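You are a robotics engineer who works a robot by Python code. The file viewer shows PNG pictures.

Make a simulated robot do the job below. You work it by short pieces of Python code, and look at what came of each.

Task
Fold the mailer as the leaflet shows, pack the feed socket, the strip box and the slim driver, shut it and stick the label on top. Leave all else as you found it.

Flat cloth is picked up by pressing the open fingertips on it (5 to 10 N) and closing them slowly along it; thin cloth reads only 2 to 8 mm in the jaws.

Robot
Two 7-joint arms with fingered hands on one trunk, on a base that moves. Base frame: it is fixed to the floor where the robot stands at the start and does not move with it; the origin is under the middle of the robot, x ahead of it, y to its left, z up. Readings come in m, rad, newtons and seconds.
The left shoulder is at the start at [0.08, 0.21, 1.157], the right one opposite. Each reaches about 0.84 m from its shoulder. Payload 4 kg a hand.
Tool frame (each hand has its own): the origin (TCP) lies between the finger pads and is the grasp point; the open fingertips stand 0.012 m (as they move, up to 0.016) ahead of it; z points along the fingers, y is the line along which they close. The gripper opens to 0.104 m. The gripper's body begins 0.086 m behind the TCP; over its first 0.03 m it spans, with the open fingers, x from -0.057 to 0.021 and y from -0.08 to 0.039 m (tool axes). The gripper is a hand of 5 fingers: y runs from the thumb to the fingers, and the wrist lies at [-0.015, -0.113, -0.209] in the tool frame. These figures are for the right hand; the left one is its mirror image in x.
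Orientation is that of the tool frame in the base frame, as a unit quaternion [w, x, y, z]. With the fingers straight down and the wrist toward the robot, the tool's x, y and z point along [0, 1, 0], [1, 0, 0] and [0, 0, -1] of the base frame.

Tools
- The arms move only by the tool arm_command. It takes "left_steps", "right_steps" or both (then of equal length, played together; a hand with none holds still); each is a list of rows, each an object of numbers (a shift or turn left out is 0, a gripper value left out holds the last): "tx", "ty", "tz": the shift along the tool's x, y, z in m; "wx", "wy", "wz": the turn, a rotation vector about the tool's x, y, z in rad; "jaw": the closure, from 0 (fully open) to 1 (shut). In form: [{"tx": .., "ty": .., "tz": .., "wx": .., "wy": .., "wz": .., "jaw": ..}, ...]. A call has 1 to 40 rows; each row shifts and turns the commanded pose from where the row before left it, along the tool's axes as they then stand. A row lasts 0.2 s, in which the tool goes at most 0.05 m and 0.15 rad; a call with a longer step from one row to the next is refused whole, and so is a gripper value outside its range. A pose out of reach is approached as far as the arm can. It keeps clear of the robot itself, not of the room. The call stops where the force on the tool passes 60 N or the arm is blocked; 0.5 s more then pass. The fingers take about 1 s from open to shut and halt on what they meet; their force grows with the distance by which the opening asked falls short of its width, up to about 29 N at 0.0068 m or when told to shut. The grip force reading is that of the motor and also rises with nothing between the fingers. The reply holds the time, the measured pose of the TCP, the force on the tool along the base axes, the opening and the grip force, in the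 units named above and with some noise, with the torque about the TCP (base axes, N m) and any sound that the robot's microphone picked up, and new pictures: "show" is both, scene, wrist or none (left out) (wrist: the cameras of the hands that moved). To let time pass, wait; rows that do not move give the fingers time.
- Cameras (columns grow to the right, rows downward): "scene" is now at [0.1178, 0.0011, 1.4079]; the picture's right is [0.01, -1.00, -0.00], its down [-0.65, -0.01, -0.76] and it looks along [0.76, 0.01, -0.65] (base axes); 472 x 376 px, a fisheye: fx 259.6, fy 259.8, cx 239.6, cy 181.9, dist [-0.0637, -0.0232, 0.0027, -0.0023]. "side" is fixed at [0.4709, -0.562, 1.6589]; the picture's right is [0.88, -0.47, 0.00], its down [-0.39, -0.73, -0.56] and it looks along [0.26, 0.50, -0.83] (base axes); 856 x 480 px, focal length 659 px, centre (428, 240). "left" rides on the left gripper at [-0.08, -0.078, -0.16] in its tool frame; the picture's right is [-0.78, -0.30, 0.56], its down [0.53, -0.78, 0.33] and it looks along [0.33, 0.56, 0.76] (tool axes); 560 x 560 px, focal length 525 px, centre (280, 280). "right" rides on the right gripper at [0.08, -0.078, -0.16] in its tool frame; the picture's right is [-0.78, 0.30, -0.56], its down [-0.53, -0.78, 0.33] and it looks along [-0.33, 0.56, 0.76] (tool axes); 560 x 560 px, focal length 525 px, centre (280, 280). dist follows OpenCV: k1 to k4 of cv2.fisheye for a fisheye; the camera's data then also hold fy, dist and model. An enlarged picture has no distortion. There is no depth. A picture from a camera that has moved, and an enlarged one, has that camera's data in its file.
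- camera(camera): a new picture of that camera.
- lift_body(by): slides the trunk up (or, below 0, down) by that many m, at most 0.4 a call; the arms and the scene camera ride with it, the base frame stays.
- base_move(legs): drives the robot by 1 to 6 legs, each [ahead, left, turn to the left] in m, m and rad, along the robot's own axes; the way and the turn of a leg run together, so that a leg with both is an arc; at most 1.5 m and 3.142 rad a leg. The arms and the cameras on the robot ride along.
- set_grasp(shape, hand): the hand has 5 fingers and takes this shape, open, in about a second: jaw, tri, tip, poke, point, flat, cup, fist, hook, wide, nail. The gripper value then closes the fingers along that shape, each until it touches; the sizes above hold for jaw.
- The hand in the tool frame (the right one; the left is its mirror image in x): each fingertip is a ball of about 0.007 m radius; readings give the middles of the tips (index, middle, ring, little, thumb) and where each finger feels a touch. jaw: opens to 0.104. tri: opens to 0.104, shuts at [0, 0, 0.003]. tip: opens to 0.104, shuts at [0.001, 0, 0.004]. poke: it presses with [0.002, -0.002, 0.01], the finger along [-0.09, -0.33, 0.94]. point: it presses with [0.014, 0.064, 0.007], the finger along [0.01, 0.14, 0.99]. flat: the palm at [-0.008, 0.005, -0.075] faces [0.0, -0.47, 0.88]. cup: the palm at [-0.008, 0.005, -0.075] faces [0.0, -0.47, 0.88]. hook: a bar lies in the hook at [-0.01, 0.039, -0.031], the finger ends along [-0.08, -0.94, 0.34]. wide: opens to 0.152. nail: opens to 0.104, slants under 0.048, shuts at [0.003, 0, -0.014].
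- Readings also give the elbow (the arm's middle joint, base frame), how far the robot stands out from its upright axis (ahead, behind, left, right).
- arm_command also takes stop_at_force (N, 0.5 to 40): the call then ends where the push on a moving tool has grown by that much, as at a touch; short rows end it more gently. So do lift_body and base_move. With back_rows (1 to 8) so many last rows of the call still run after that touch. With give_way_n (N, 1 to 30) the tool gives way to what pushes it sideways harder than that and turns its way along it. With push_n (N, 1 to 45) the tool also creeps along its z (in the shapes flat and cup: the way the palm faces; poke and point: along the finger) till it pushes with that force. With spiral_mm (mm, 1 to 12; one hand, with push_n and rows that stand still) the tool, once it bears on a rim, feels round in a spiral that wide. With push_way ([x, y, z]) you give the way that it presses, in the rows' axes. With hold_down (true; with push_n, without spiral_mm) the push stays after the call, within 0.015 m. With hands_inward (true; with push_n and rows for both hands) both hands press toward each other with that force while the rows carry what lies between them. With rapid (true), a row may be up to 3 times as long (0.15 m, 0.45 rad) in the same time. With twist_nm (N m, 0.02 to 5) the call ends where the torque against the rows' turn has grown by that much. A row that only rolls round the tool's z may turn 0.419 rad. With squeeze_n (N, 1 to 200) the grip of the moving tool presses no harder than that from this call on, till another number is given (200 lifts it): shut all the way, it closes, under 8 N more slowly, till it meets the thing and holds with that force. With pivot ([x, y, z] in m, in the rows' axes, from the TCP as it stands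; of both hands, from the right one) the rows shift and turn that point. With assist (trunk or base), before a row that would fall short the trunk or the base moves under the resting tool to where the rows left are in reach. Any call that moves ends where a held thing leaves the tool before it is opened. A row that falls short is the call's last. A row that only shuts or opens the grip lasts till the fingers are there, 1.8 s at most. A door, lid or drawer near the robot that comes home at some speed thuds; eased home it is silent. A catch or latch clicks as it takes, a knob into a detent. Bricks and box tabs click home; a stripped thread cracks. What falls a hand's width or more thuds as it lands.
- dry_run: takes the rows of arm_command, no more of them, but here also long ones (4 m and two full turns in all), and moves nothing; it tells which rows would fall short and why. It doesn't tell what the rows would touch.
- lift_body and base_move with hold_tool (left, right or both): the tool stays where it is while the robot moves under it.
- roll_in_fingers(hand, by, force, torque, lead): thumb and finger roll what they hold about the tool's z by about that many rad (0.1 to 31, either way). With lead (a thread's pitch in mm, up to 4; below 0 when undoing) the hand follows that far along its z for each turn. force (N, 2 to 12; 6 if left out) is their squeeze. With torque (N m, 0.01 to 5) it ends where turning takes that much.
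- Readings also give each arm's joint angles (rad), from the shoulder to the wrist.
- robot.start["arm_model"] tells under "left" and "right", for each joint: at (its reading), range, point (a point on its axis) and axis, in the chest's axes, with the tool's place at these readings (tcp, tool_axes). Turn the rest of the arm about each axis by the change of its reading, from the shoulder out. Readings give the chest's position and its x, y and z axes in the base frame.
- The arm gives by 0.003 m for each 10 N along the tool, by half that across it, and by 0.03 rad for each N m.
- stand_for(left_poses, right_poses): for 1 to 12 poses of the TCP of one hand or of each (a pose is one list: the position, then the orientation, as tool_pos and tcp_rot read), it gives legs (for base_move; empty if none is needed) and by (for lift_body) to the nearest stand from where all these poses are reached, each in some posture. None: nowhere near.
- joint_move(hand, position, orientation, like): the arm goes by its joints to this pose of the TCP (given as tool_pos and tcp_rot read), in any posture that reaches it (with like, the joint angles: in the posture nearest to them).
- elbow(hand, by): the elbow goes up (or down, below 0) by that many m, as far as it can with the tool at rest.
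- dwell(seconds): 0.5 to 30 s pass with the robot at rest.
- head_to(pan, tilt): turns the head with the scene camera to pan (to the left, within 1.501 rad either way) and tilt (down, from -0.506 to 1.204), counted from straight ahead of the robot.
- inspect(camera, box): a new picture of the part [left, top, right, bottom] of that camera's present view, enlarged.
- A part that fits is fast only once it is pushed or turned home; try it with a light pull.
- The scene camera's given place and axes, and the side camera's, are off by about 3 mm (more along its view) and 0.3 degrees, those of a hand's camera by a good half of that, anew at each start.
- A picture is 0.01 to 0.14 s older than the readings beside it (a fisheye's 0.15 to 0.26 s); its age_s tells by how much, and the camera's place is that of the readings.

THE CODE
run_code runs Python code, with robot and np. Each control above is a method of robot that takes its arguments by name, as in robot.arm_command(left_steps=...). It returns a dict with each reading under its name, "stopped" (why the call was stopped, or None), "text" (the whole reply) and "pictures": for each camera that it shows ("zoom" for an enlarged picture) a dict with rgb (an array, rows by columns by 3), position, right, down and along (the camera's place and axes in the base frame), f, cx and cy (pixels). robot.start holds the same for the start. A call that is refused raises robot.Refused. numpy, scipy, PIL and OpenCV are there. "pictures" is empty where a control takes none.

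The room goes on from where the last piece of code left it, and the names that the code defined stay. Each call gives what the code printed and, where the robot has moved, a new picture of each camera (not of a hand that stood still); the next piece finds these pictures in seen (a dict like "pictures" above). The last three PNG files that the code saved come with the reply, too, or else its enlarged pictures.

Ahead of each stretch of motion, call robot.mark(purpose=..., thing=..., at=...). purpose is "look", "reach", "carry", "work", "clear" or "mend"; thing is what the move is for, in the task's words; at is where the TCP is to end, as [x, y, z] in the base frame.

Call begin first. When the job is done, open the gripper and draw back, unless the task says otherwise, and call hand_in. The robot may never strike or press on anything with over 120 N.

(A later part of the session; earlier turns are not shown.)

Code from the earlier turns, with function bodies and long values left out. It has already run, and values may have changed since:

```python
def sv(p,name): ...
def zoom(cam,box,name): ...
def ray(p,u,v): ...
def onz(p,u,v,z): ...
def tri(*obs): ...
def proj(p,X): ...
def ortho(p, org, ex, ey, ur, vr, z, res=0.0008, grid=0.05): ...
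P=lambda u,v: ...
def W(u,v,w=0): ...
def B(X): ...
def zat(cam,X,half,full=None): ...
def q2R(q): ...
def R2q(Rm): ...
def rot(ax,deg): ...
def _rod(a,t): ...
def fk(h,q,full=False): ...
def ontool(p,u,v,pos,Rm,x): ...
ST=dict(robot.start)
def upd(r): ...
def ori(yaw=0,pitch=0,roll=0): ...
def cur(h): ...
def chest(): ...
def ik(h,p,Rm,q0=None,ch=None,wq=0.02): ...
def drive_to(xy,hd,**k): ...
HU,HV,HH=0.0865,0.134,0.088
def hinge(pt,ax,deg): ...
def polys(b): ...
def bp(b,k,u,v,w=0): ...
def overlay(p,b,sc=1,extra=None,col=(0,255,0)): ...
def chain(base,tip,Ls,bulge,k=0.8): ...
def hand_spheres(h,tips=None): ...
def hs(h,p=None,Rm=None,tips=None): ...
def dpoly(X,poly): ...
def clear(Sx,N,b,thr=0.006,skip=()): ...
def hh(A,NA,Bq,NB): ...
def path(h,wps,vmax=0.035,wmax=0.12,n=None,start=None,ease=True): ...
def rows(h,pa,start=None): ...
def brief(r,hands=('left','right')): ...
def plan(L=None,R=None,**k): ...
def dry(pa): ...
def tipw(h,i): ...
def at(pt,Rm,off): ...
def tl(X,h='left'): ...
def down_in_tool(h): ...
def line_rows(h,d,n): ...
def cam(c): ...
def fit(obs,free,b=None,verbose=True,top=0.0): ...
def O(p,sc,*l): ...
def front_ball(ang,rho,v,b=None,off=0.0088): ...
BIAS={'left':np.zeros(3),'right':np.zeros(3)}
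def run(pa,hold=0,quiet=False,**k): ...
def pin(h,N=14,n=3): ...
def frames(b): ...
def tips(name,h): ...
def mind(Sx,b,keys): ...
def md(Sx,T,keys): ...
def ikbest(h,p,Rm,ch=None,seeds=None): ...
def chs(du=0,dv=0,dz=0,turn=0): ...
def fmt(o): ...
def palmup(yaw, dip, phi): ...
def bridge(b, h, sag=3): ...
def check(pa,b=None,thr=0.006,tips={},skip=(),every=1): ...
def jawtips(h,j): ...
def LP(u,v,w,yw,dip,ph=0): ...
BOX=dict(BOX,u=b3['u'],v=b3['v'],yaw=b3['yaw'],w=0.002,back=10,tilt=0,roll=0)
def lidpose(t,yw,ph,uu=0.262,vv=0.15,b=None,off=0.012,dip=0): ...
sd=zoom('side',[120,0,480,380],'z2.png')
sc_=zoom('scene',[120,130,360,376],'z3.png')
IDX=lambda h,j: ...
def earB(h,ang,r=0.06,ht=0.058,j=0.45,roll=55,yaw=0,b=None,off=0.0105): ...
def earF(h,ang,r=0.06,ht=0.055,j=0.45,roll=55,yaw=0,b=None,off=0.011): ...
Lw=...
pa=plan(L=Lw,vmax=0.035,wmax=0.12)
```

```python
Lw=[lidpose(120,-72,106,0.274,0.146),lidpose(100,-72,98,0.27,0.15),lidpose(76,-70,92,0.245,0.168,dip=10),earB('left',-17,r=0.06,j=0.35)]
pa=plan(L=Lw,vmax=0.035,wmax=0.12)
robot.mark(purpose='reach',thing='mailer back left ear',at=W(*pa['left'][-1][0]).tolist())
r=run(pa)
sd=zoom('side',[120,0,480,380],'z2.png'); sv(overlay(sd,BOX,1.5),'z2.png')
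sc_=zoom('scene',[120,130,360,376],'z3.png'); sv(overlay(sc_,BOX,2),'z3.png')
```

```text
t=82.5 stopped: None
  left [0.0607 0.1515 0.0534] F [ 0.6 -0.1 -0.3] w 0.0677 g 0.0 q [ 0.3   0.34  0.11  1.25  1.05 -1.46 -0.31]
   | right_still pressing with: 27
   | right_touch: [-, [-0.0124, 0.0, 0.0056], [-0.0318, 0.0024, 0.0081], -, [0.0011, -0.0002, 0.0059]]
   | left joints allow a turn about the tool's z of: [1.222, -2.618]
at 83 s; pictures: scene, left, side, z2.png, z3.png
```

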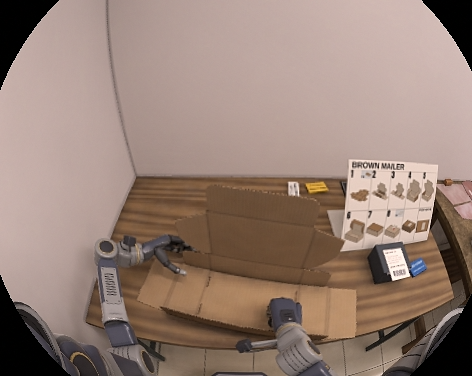

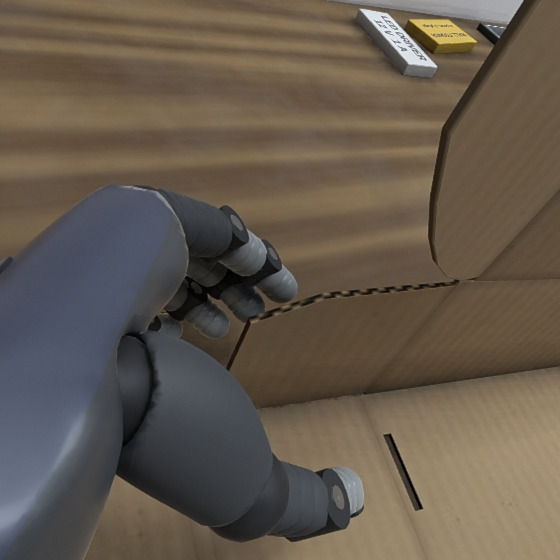

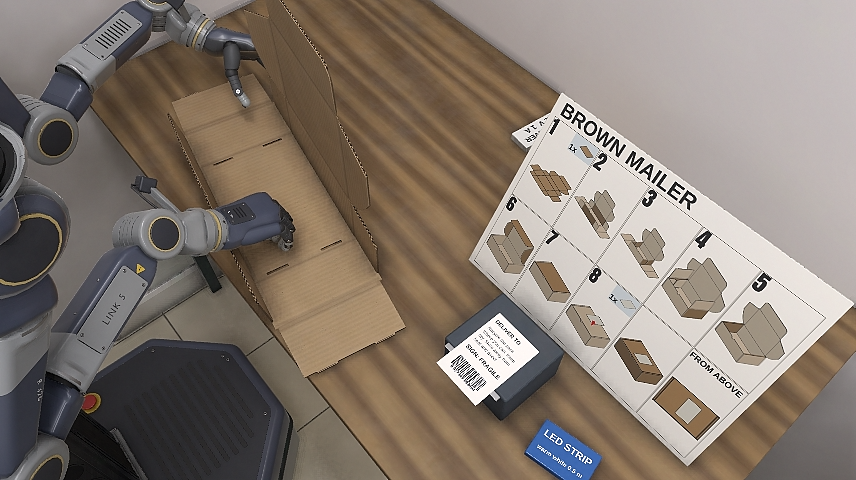

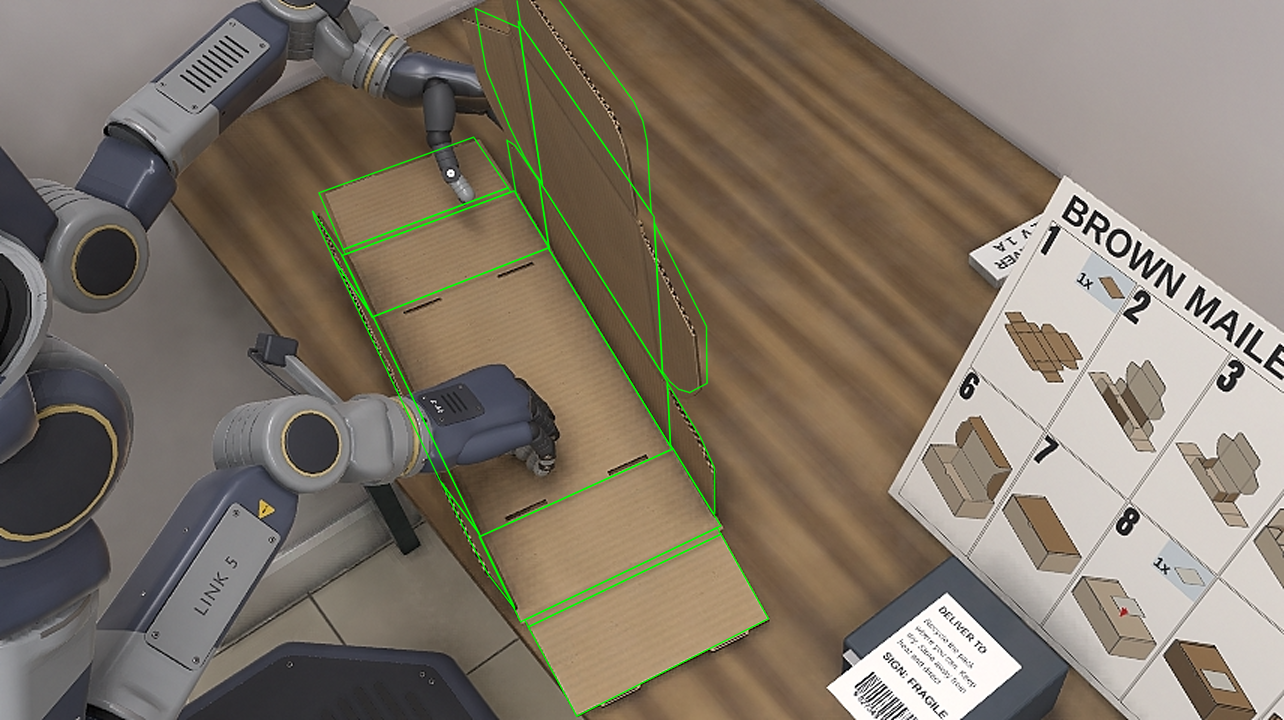

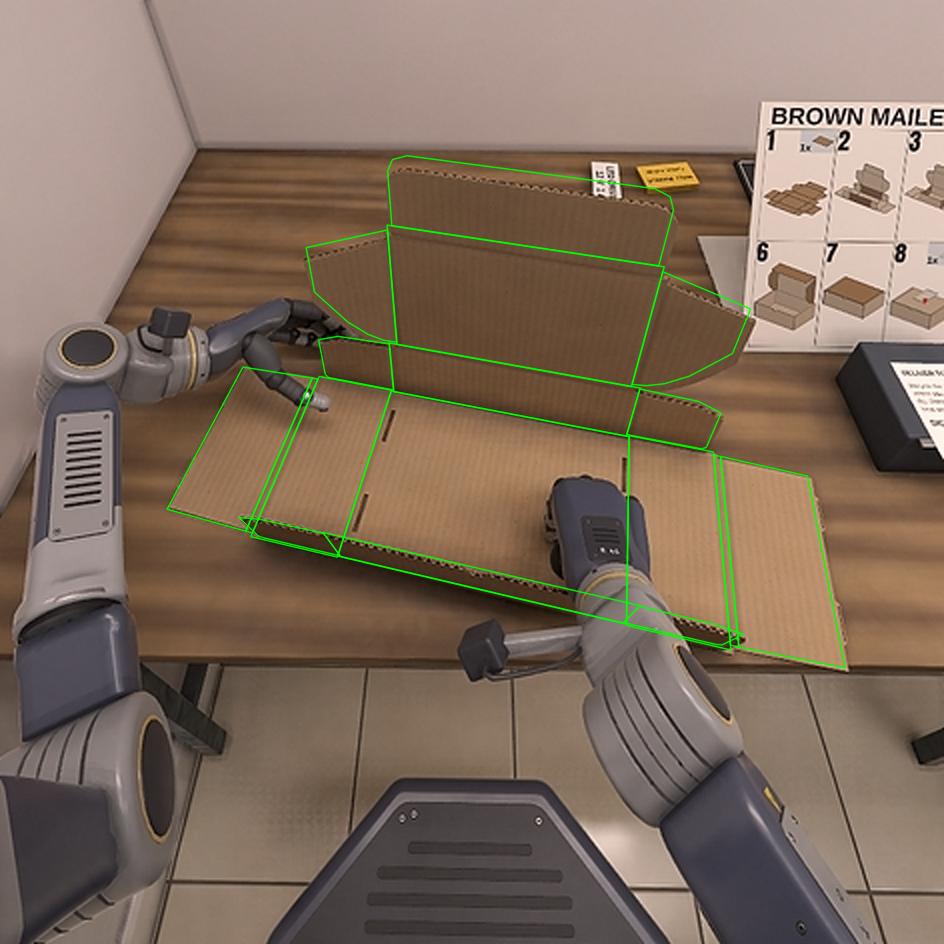

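```python
BOX.update(back=87,lid=1.5,dustL=15,front=83)
Lw=[earB('left',a_,r=rr) for a_,rr in ((5,0.058),(30,0.06),(60,0.062),(90,0.062),(115,0.062),(133,0.062))]
pa=plan(L=Lw,vmax=0.022); dry(pa)
robot.mark(purpose='work',thing='mailer back left ear',at=W(*pa['left'][-1][0]).tolist())
r=run(pa,hold=2); print(ST['left_fingertips'])
Lp=cam('left'); sv(overlay(Lp,dict(BOX,eBL=130),1.5),'z1.png')
sc_=zoom('scene',[140,220,290,350],'z3.png'); sv(overlay(sc_,dict(BOX,eBL=130),2),'z3.png')
```

```text
dry: every row is in reach
left fingertips at the last pose, as now bent (base frame): [[0.597, 0.252, 0.842], [0.597, 0.261, 0.828], [0.597, 0.274, 0.816], [0.599, 0.293, 0.812], [0.514, 0.253, 0.837]]
t=84.9 stopped: None
  left [-0.0302  0.0777  0.0593] F [-0.3 -0.2  0.2] w 0.0569 g 0.1 q [ 0.23 -0.03  0.03  1.67  1.05 -1.34 -0.19]
   | left_mean force: [-0.42, 1.03, 0.6]
   | left_touch: [[-0.0099, 0.0371, 0.0117], -, -, -, -]
   | right_mean force: [-0.99, -3.9, 26.88]
   | right_still pressing with: 27
   | right_touch: [-, [-0.0128, 0.0001, 0.0059], [-0.0318, 0.0021, 0.0079], -, [0.0014, 0.0006, 0.0049]]
   | left joints allow a turn about the tool's z of: [2.793, -1.571]
[[-0.0057, 0.0345, 0.0041], [0.0114, 0.0363, 0.0035], [0.028, 0.0355, 0.0], [0.043, 0.0377, -0.0116], [-0.0003, -0.0364, 0.0028]]
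at 85 s; pictures: scene, left, side, z1.png, z3.png
```

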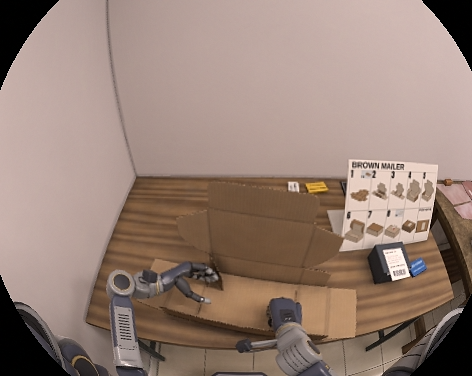

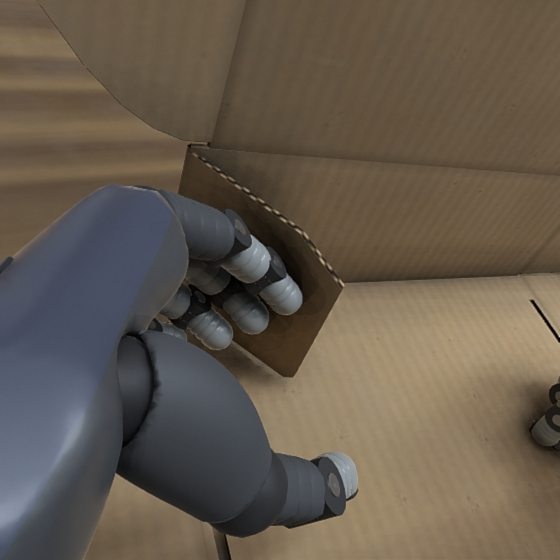

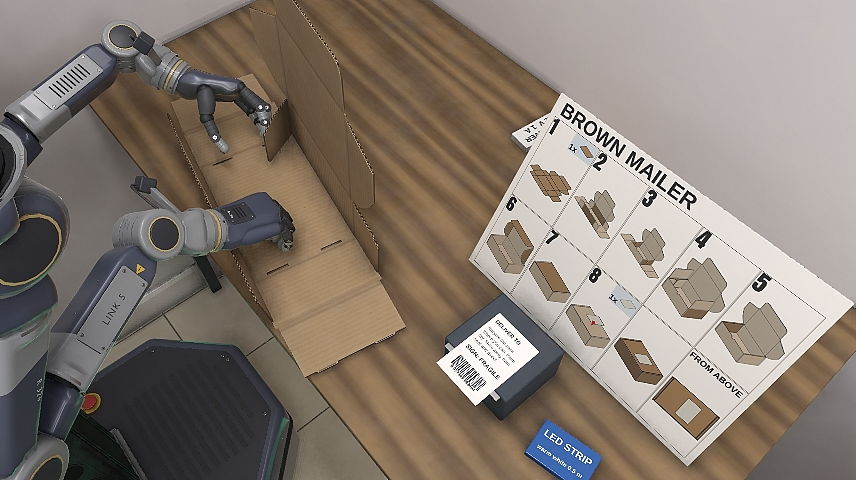

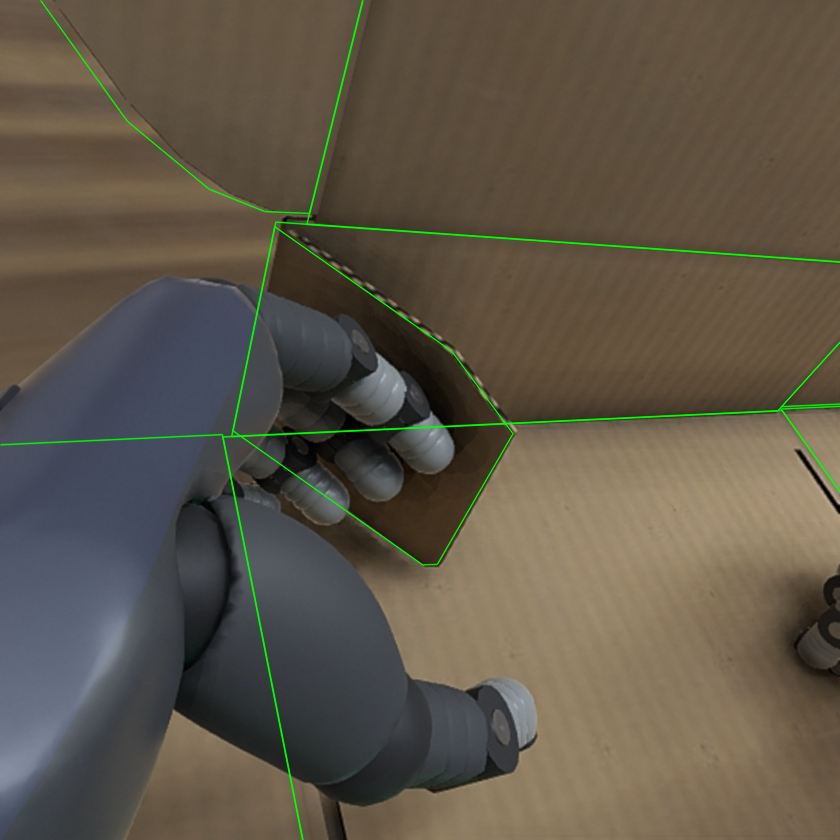

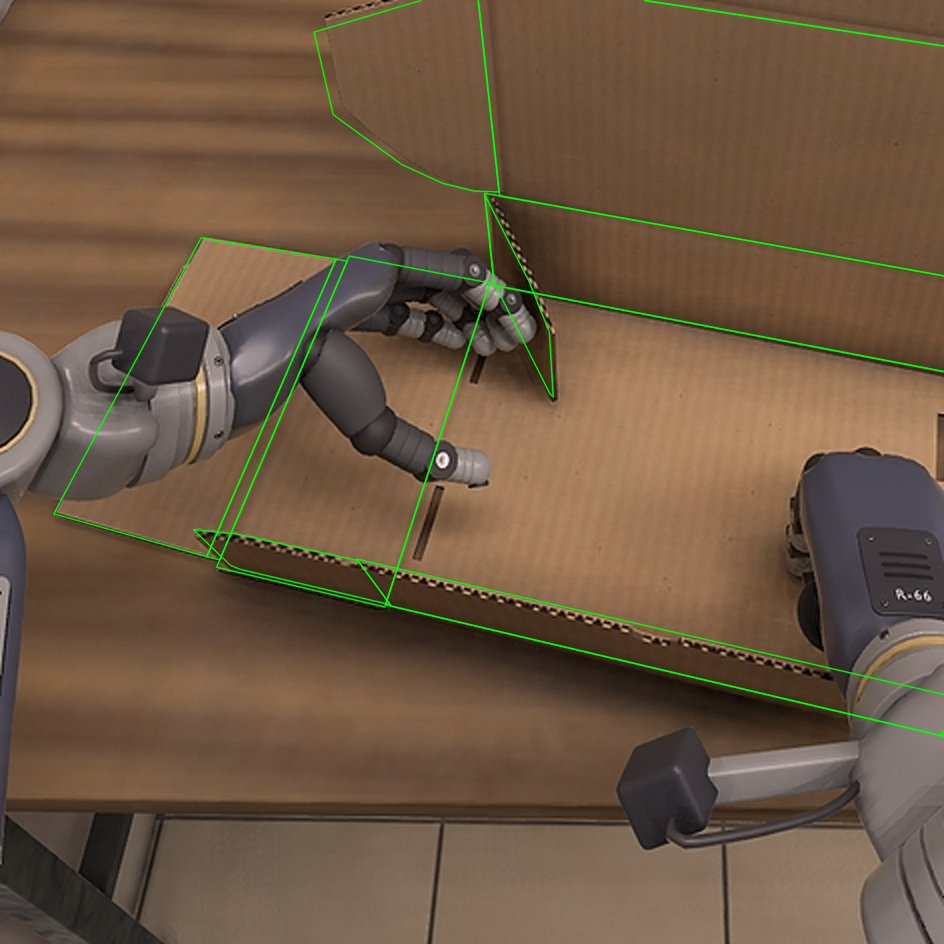

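```python
def thumbat(h,u,v,w,j=0.45,roll=55,b=None):
    b=b or BOX; s=1 if h=='left' else -1; Rm=ori(b['yaw'],0,-s*roll); return (at(bp(b,'base',u,s*v,w),Rm,jawtips(h,j)[4]),Rm,j)
Lw=[earB('left',100,r=0.066,ht=0.062),thumbat('left',-0.065,0.175,0.085),thumbat('left',-0.098,0.195,0.103),thumbat('left',-0.122,0.194,0.082),earF('left',-12,r=0.058)]
pa=plan(L=Lw,vmax=0.028); dry(pa); check(pa,dict(BOX,eBL=85),0.012)
robot.mark(purpose='reach',thing='mailer front left ear',at=W(*pa['left'][-1][0]).tolist())
r=run(pa)
Lp=cam('left'); sv(overlay(Lp,dict(BOX,eBL=85),1.5),'z1.png')
sc_=zoom('scene',[140,220,290,350],'z3.png'); sv(overlay(sc_,dict(BOX,eBL=85),2),'z3.png')
```

```text
dry: every row is in reach
left fingertips at the last pose, as now bent (base frame): [[0.506, 0.334, 0.838], [0.507, 0.344, 0.824], [0.506, 0.357, 0.812], [0.508, 0.375, 0.807], [0.434, 0.336, 0.833]]
0 ('l', [-0.034, 0.091, 0.06], ['eBL/mid2:-8']) idx3-idx1:156 
1 ('l', [-0.039, 0.118, 0.065], ['eBL/idx3:-6']) idx3-idx1:178 
2 ('l', [-0.043, 0.143, 0.079], []) th3-cam:192 
3 ('l', [-0.05, 0.164, 0.093], []) th3-cam:199 
4 ('l', [-0.071, 0.182, 0.106], []) th3-cam:199 WALL 0.437
5 ('l', [-0.095, 0.186, 0.094], []) th3-cam:196 WALL 0.442
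6 ('l', [-0.098, 0.183, 0.07], []) th3-cam:201 WALL 0.439
7 ('l', [-0.094, 0.177, 0.055], []) th3-cam:204 WALL 0.433
t=87.0 stopped: None
  left [-0.0951  0.1771  0.0558] F [-0.2 -0.1  0.3] w 0.0577 g 0.0 q [ 0.44 -0.08  0.26  1.69  1.12 -1.71 -0.42]
   | right_still pressing with: 27
   | right_touch: [-, [-0.0134, -0.0003, 0.0056], [-0.032, 0.0026, 0.0081], -, [-0.0001, 0.0009, 0.0051]]
   | left joints allow a turn about the tool's z of: [0.873, -1.396]
at 87 s; pictures: scene, left, side, z1.png, z3.png
```

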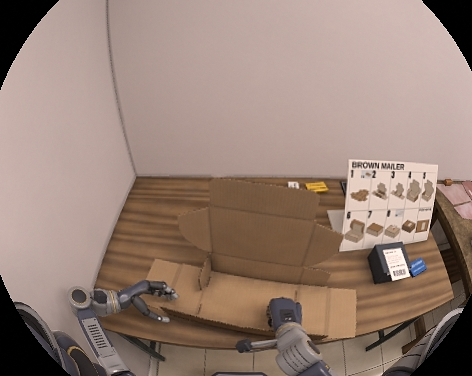

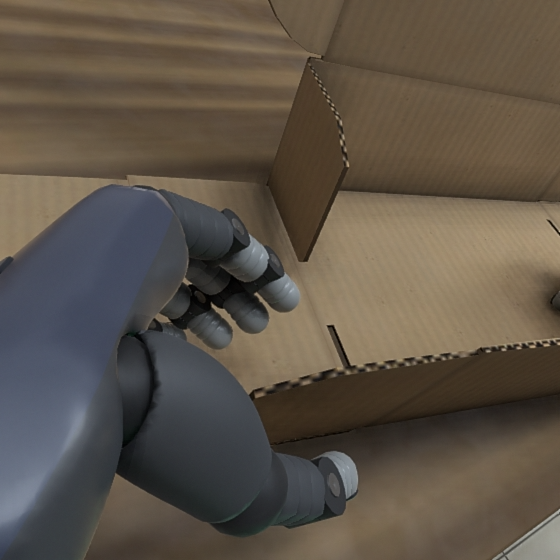

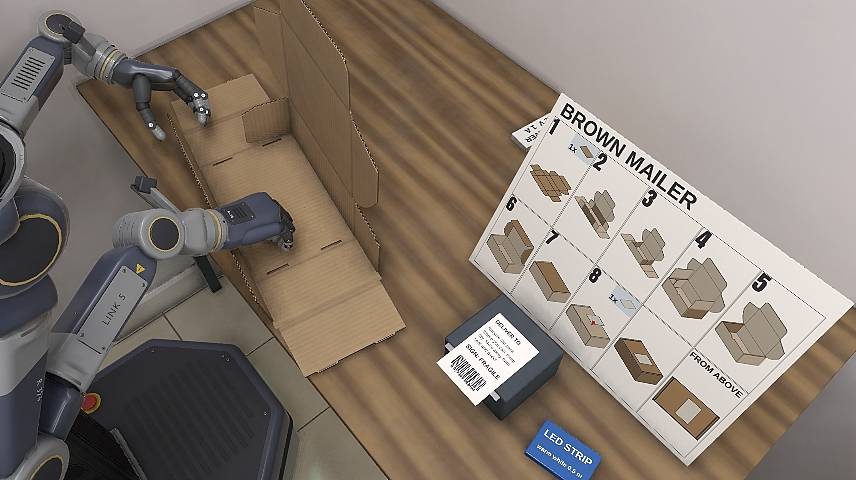

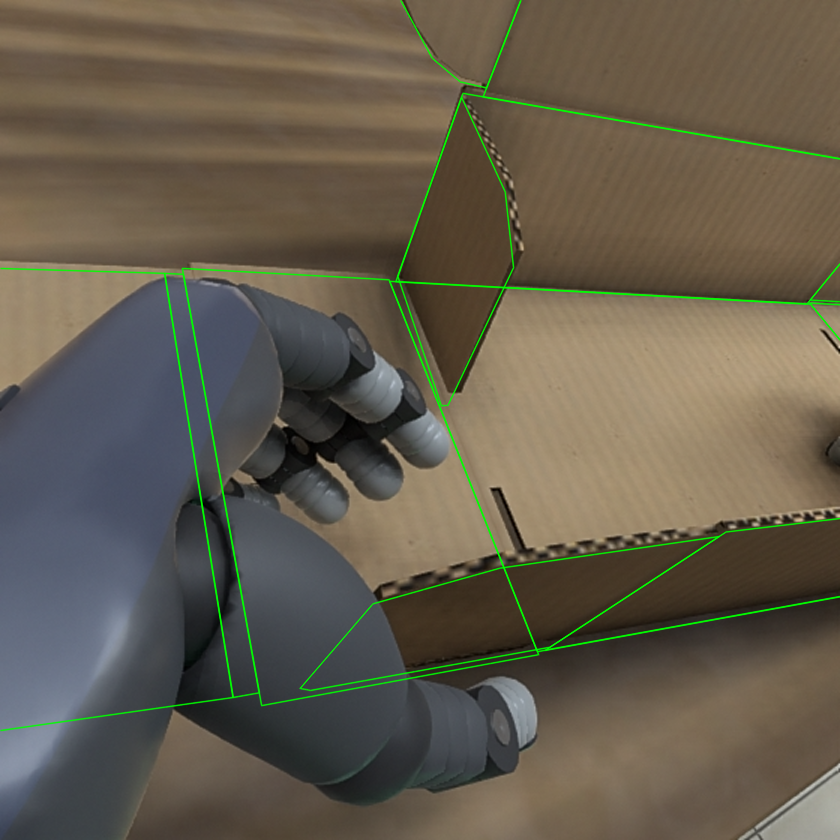

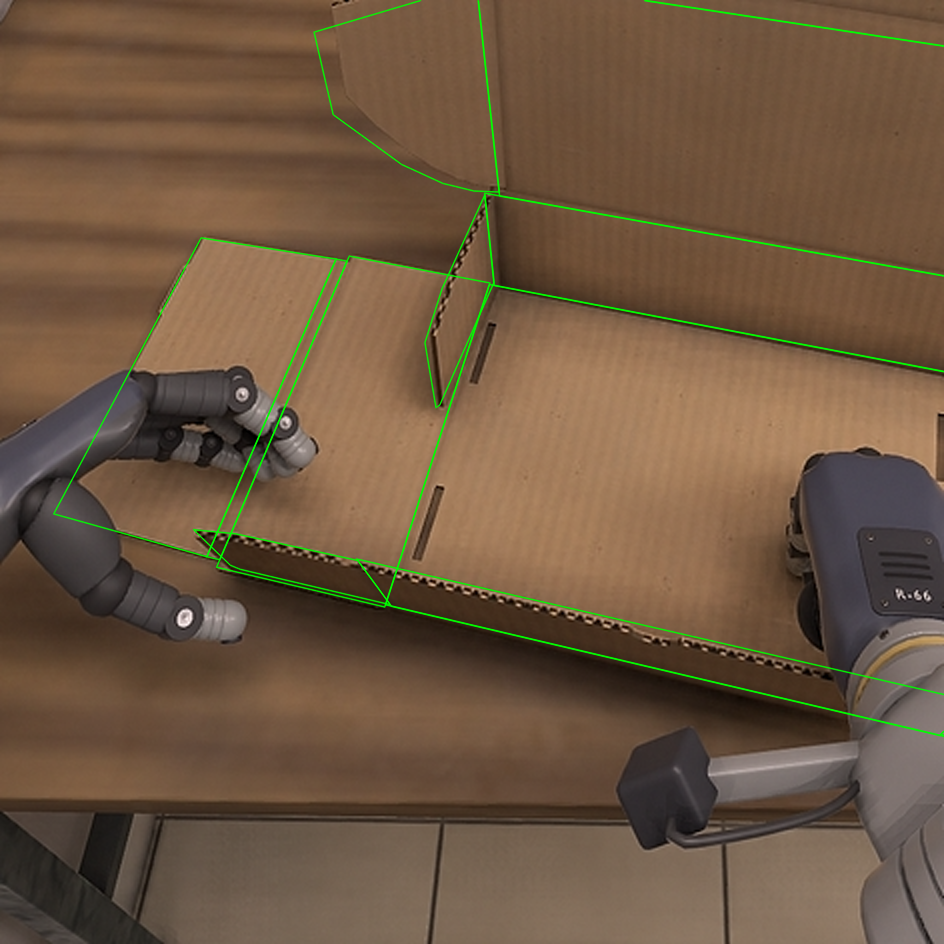

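```python
BOX.update(eBL=86,back=86,dustL=10)
Lw=[earF('left',a_,r=rr,j=j) for a_,rr,j in ((10,0.056,0.45),(35,0.058,0.45),(62,0.06,0.5),(88,0.06,0.68),(112,0.06,0.8),(133,0.06,0.82))]
pa=plan(L=Lw,vmax=0.022); dry(pa); n=len(pa['left'])
check(pa,lambda i:dict(BOX,eFL=max(0,-12+145*(i+0.5)/(n-1))if i<n-1 else 130),0.005,skip=('eFL',))
robot.mark(purpose='work',thing='mailer front left ear',at=W(*pa['left'][-1][0]).tolist())
r=run(pa,hold=2); print(ST['left_fingertips'])
Lp=cam('left'); sv(overlay(Lp,dict(BOX,eFL=130),1.5),'z1.png')
sc_=zoom('scene',[140,220,290,350],'z3.png'); sv(overlay(sc_,dict(BOX,eFL=130),2),'z3.png')
```

```text
dry: every row is in reach
left fingertips at the last pose, as now bent (base frame): [[0.565, 0.249, 0.845], [0.564, 0.259, 0.831], [0.564, 0.272, 0.82], [0.566, 0.29, 0.815], [0.492, 0.251, 0.842]]
0 ('l', [-0.084, 0.177, 0.057], []) th3-cam:207 WALL 0.432
1 ('l', [-0.064, 0.174, 0.059], []) th3-cam:212 
2 ('l', [-0.045, 0.165, 0.062], []) th3-cam:215 
3 ('l', [-0.031, 0.149, 0.064], []) idx3-idx1:209 
4 ('l', [-0.033, 0.128, 0.065], ['eBL/idx3:1']) idx3-idx1:188 
5 ('l', [-0.04, 0.108, 0.065], ['eBL/idx2:-6']) idx3-idx1:166 
6 ('l', [-0.051, 0.09, 0.065], ['eBL/mid2:-9']) idx3-idx1:145 
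7 ('l', [-0.057, 0.081, 0.064], ['eBL/mid1:-7']) idx3-idx1:136 
t=90.1 stopped: None
  left [-0.0563  0.0803  0.0618] F [ 0.2 -0.4  0.4] w 0.017 g 1.3 q [ 0.24 -0.12  0.06  1.75  1.07 -1.37 -0.21]
   | left_mean force: [0.28, 0.82, 0.48]
   | left_touch: [-, [0.0092, 0.0403, -0.0075], -, -, [-0.0038, -0.0162, 0.0116]]
   | right_mean force: [-1.03, -3.85, 26.73]
   | right_still pressing with: 27
   | right_touch: [-, [-0.0128, -0.0004, 0.0061], [-0.0319, 0.002, 0.0084], -, [0.0, 0.001, 0.0055]]
   | left joints allow a turn about the tool's z of: [2.793, -1.571]
[[-0.0056, 0.0152, 0.0036], [0.011, 0.0149, 0.0032], [0.0282, 0.0169, -0.0004], [0.0433, 0.019, -0.0116], [-0.0005, -0.0131, 0.0027]]
at 90 s; pictures: scene, left, side, z1.png, z3.png
```

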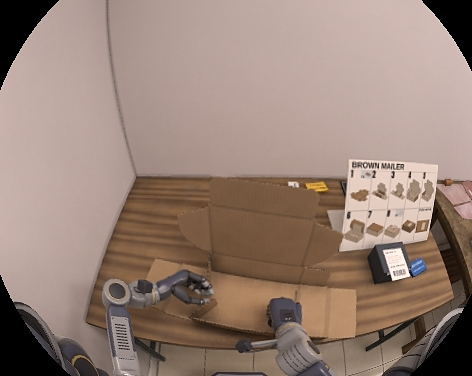

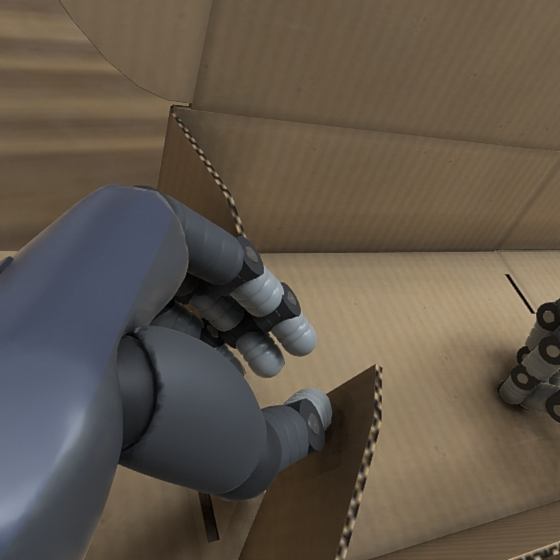

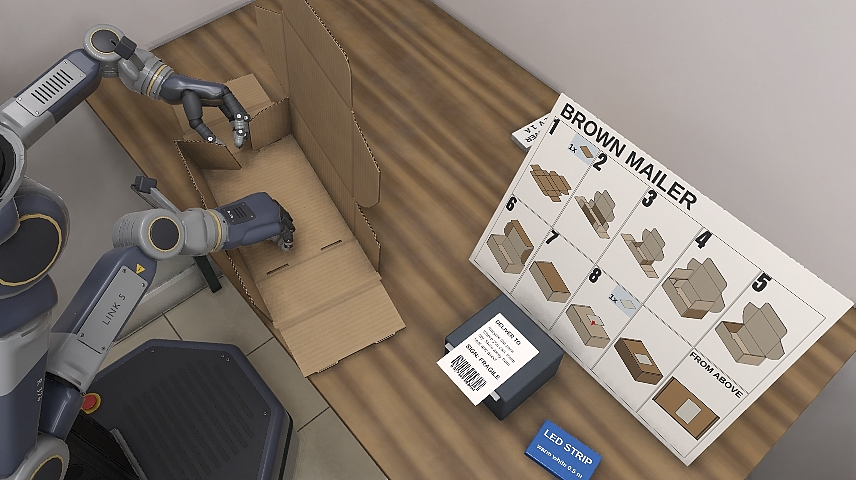

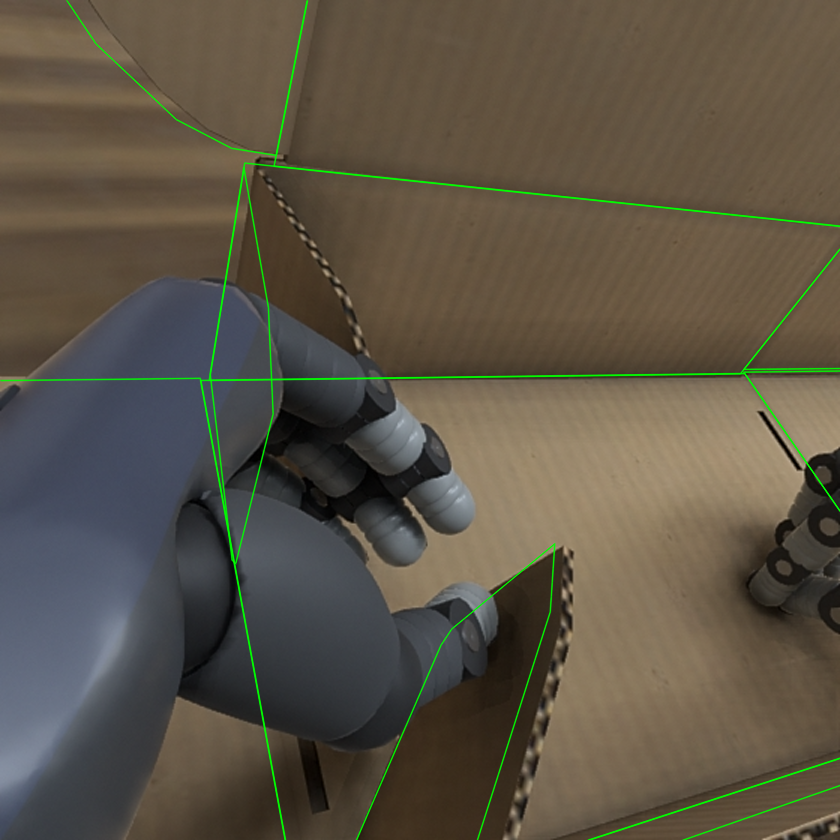

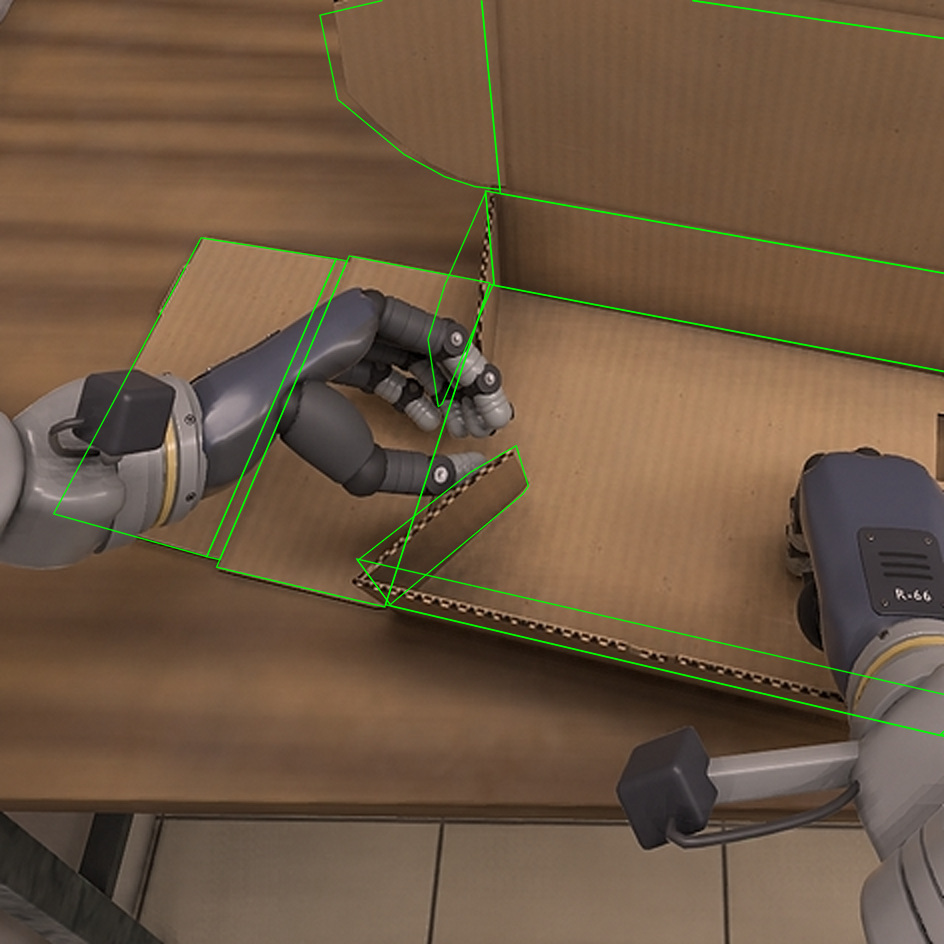

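```python
BOX.update(eFL=84)
pL,RL=cur('left'); pR,RR=cur('right'); eyb=rot([0,0,1],BOX['yaw'])@[0,1,0]
Lw=[(pL+eyb*0.04+[0,0,0.012],RL,0.85),(pL+eyb*0.055+[0,0,0.05],ori(BOX['yaw'],0,-42),0.9),(pL+eyb*0.01+[-0.005,0,0.075],ori(BOX['yaw']-10,2,-18),1.0)]
pl=path('left',Lw,vmax=0.028); n=len(pl); print(n)
up=[(pR+[0,0,0.004],RR,None),(pR+[0,0,0.009],RR,None),(pR+[0,0,0.009],RR,None)]
m=n-3; pr=up+[(pR+[-0.028*(k+1)/m,0,0.009],RR,None) for k in range(m)]
pa={'left':pl,'right':pr}; check(pa,thr=0.008); dry(pa)
robot.mark(purpose='work',thing='mailer (draw its flap over the table edge)',at=W(*pr[-1][0]).tolist())
BIAS['right']=np.array([0,0,-0.007])
r=run(pa)
sd=zoom('side',[120,60,440,400],'z2.png'); sv(overlay(sd,None,1.5),'z2.png')
sc_=zoom('scene',[120,130,370,376],'z3.png'); sv(overlay(sc_,None,2),'z3.png')
```

```text
9
0 ('l', [-0.053, 0.095, 0.064], ['eFL/th2:-7', 'eBL/ring2:-6']) ('r', [-0.094, -0.082, 0.016], ['base/th3:2', 'front/th1:5', 'table/th3:5']) idx3-idx1:149 
1 ('l', [-0.049, 0.117, 0.072], ['eFL/th3:-6', 'eBL/idx2:-1']) ('r', [-0.094, -0.082, 0.021], ['base/th3:7', 'front/th1:6']) idx3-idx1:172 
2 ('l', [-0.047, 0.128, 0.088], ['eFL/th3:1']) ('r', [-0.094, -0.082, 0.021], ['base/th3:7', 'front/th1:6']) idx3-palm:182 
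3 ('l', [-0.046, 0.134, 0.108], []) ('r', [-0.099, -0.082, 0.021], ['base/th3:7', 'front/th1:1']) idx3-palm:188 
4 ('l', [-0.046, 0.133, 0.118], []) ('r', [-0.103, -0.082, 0.021], ['base/th3:7', 'front/th1:-3']) idx3-palm:189 
5 ('l', [-0.048, 0.128, 0.126], []) ('r', [-0.108, -0.082, 0.021], ['base/th3:7', 'front/th1:-8']) idx3-palm:184 
6 ('l', [-0.052, 0.117, 0.133], []) ('r', [-0.113, -0.082, 0.021], ['base/th3:7', 'front/th1:-12']) idx3-palm:175 
7 ('l', [-0.056, 0.1, 0.136], []) ('r', [-0.117, -0.082, 0.021], ['base/th3:7', 'front/th1:-15']) idx3-palm:159 
8 ('l', [-0.059, 0.09, 0.137], []) ('r', [-0.122, -0.082, 0.021], ['base/th3:7', 'front/th1:-12']) idx3-palm:150 
dry: every row is in reach
left fingertips at the last pose, as now bent (base frame): [[0.537, 0.254, 0.917], [0.54, 0.27, 0.911], [0.544, 0.287, 0.91], [0.548, 0.305, 0.917], [0.51, 0.263, 0.916]]
right fingertips at the last pose, as now bent (base frame): [[0.505, 0.087, 0.784], [0.506, 0.07, 0.785], [0.51, 0.053, 0.786], [0.513, 0.038, 0.797], [0.501, 0.079, 0.787]]
t=93.2 stopped: None
  left [-0.06    0.0924  0.1369] F [-0.2  0.   0.8] w 0.0001 g 29.4 q [ 0.08  0.06 -0.08  2.18  0.47 -1.64 -0.06]
  right [-0.1218 -0.0826  0.0141] F [0.1 0.1 0.9] w 0.0001 g 7.2 q [-0.35 -0.55 -0.29  2.08 -0.7  -0.84  0.88]
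   | left joints allow a turn about the tool's z of: [3.665, -0.873]
   | right joints allow a turn about the tool's z of: [1.222, -2.094]
at 93 s; pictures: scene, right, left, side, z2.png, z3.png
```

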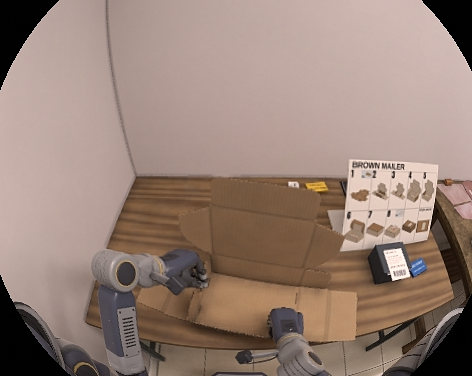

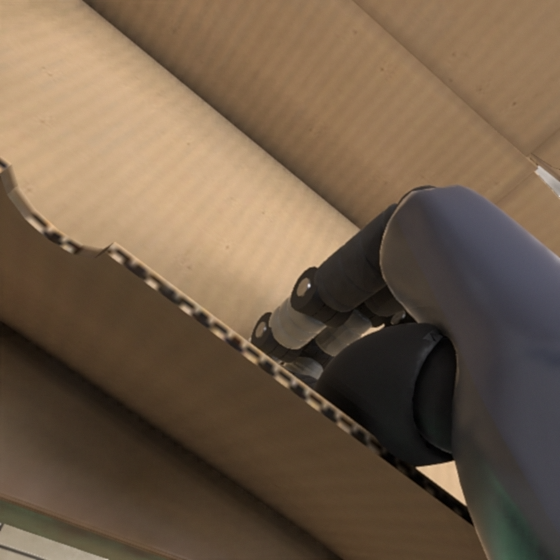

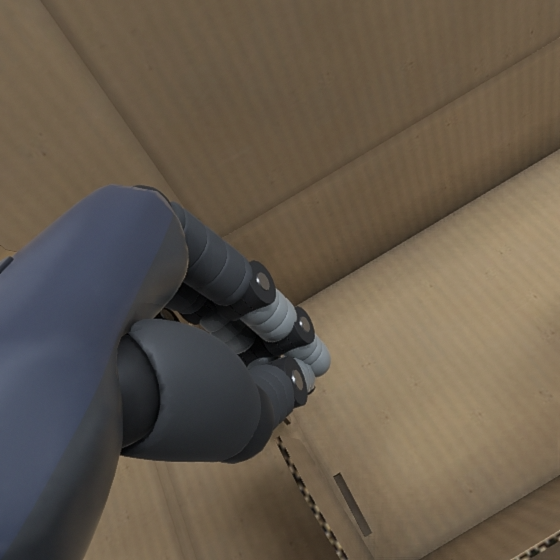

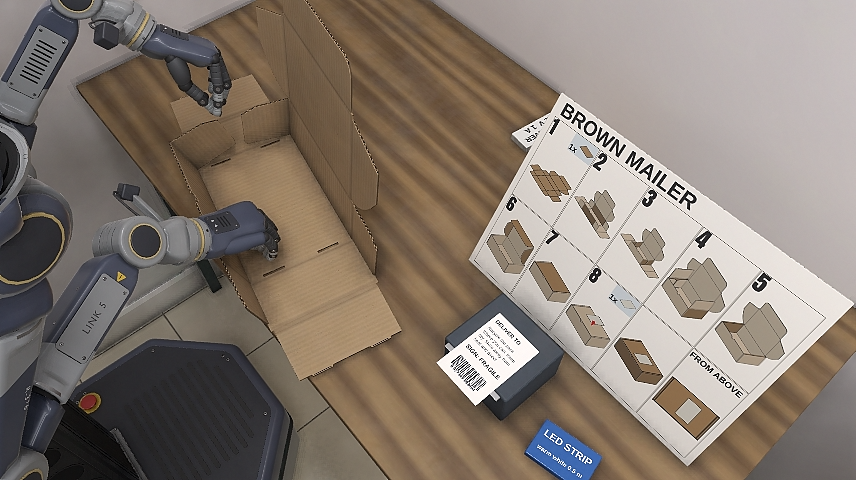

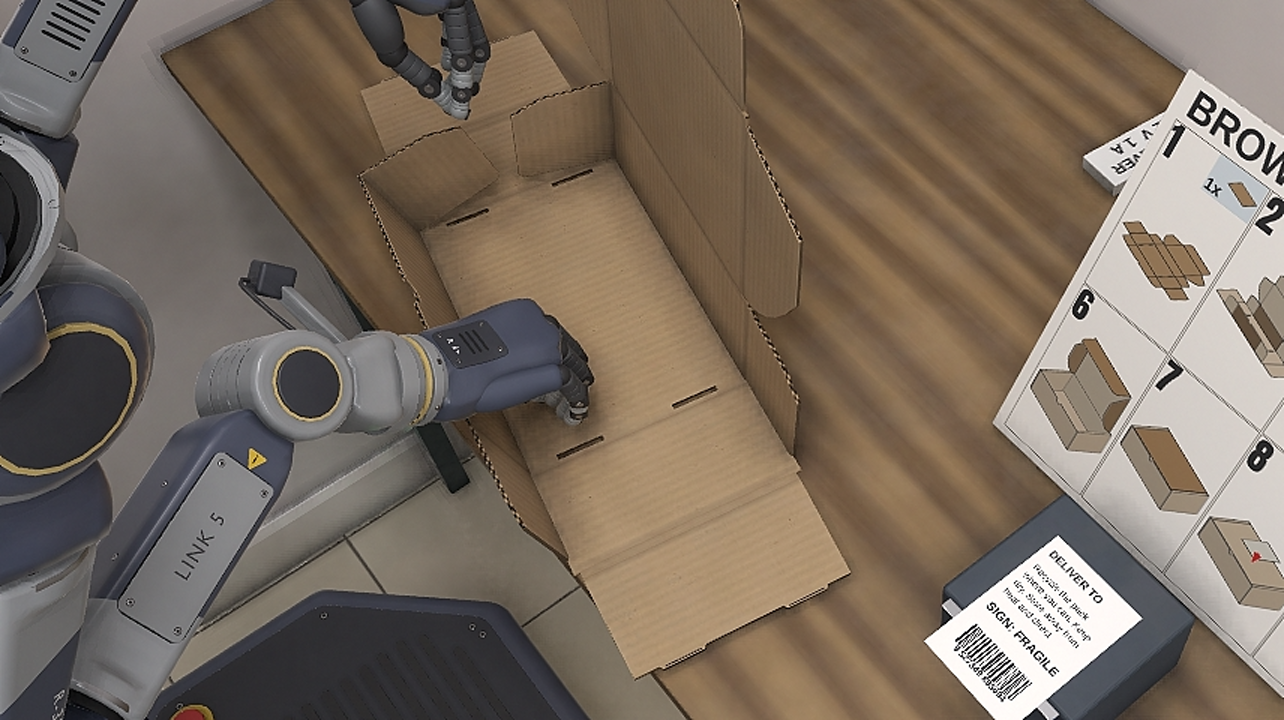

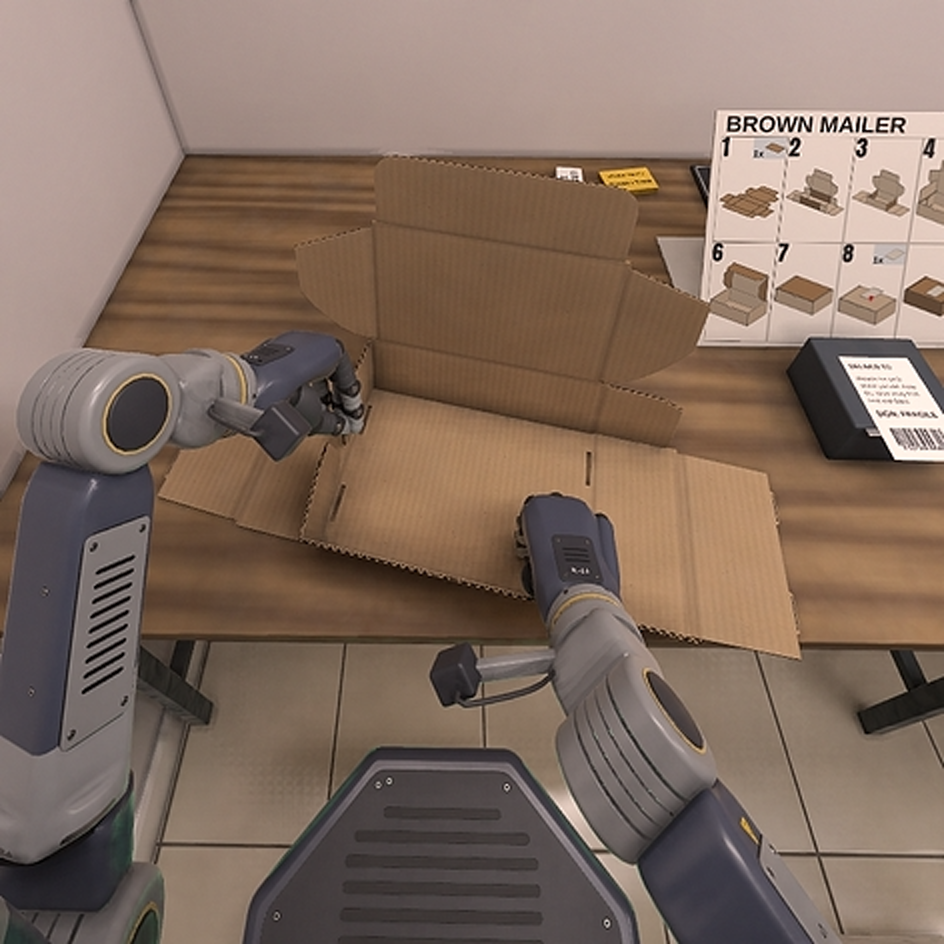

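```python
oS=O(sc_,2,(158,497,'r2L',(-.081,.315)),(800,658,'r2R',(-.081,-.315)),(768,473,'r2R',(.081,-.315)),(676,450,'sR',(.0875,-.222)),(374,389,'base',(0.0865,0.129)))
oD=O(sd,1.5,(362,90,'r2L',(-.081,.315)),(533,30,'r2L',(.081,.315)),(634,678,'r2R',(-.081,-.315)),(850,573,'r2R',(.081,-.315)),(801,470,'sR',(.0875,-.222)),(717,388,'base',(.064,-.1295)))
b4=fit(oS+oD,['u','v','yaw'])
o=O(sd,1.5,(360,177,'front',(-.1755,.131)),(461,127,'eFL',(-.169,.189)),(511,115,'eBL',(.157,.213)),(607,82,'back',(.1735,.131)))+O(sc_,2,(301,538,'front',(-.1755,.131)))
b4=fit(o,['front','back','eFL','eBL'],b4)
print(bp(b4,'r2R',-.081,-.315),bp(b4,'base',-HU,-HV), B(onz(sc_,780/2,638/2,0.78)),B(onz(sd,655/1.5,675/1.5,0.78)))
sv(overlay(sd,b4,1.5),'z2.png')
```

```text
{'u': -0.0572, 'v': -0.0243, 'yaw': -11.7961} res mm [ 0.6 -2.8  0.7  0.  -2.4 -0.4  0.5 -2.3  1.1 -3.2 -4.3 -0.2 -1.4 -0.9 -0.7  3.1  0.2  1.7 -1.5  0.  -0.3  1.8]
{'front': 79.9443, 'back': 82.52, 'eFL': 93.1204, 'eBL': 87.755} res mm [  2.3  -9.9 -20.1   8.5  -1.5   0.7   0.8  -4.1   1.1 -12.3]
[-0.2008 -0.3161  0.002 ] [-0.1692 -0.1378  0.002 ] [-0.1861 -0.3052 -0.001 ] [-0.1864 -0.3199 -0.001 ]
at 93 s; pictures: z2.png
```

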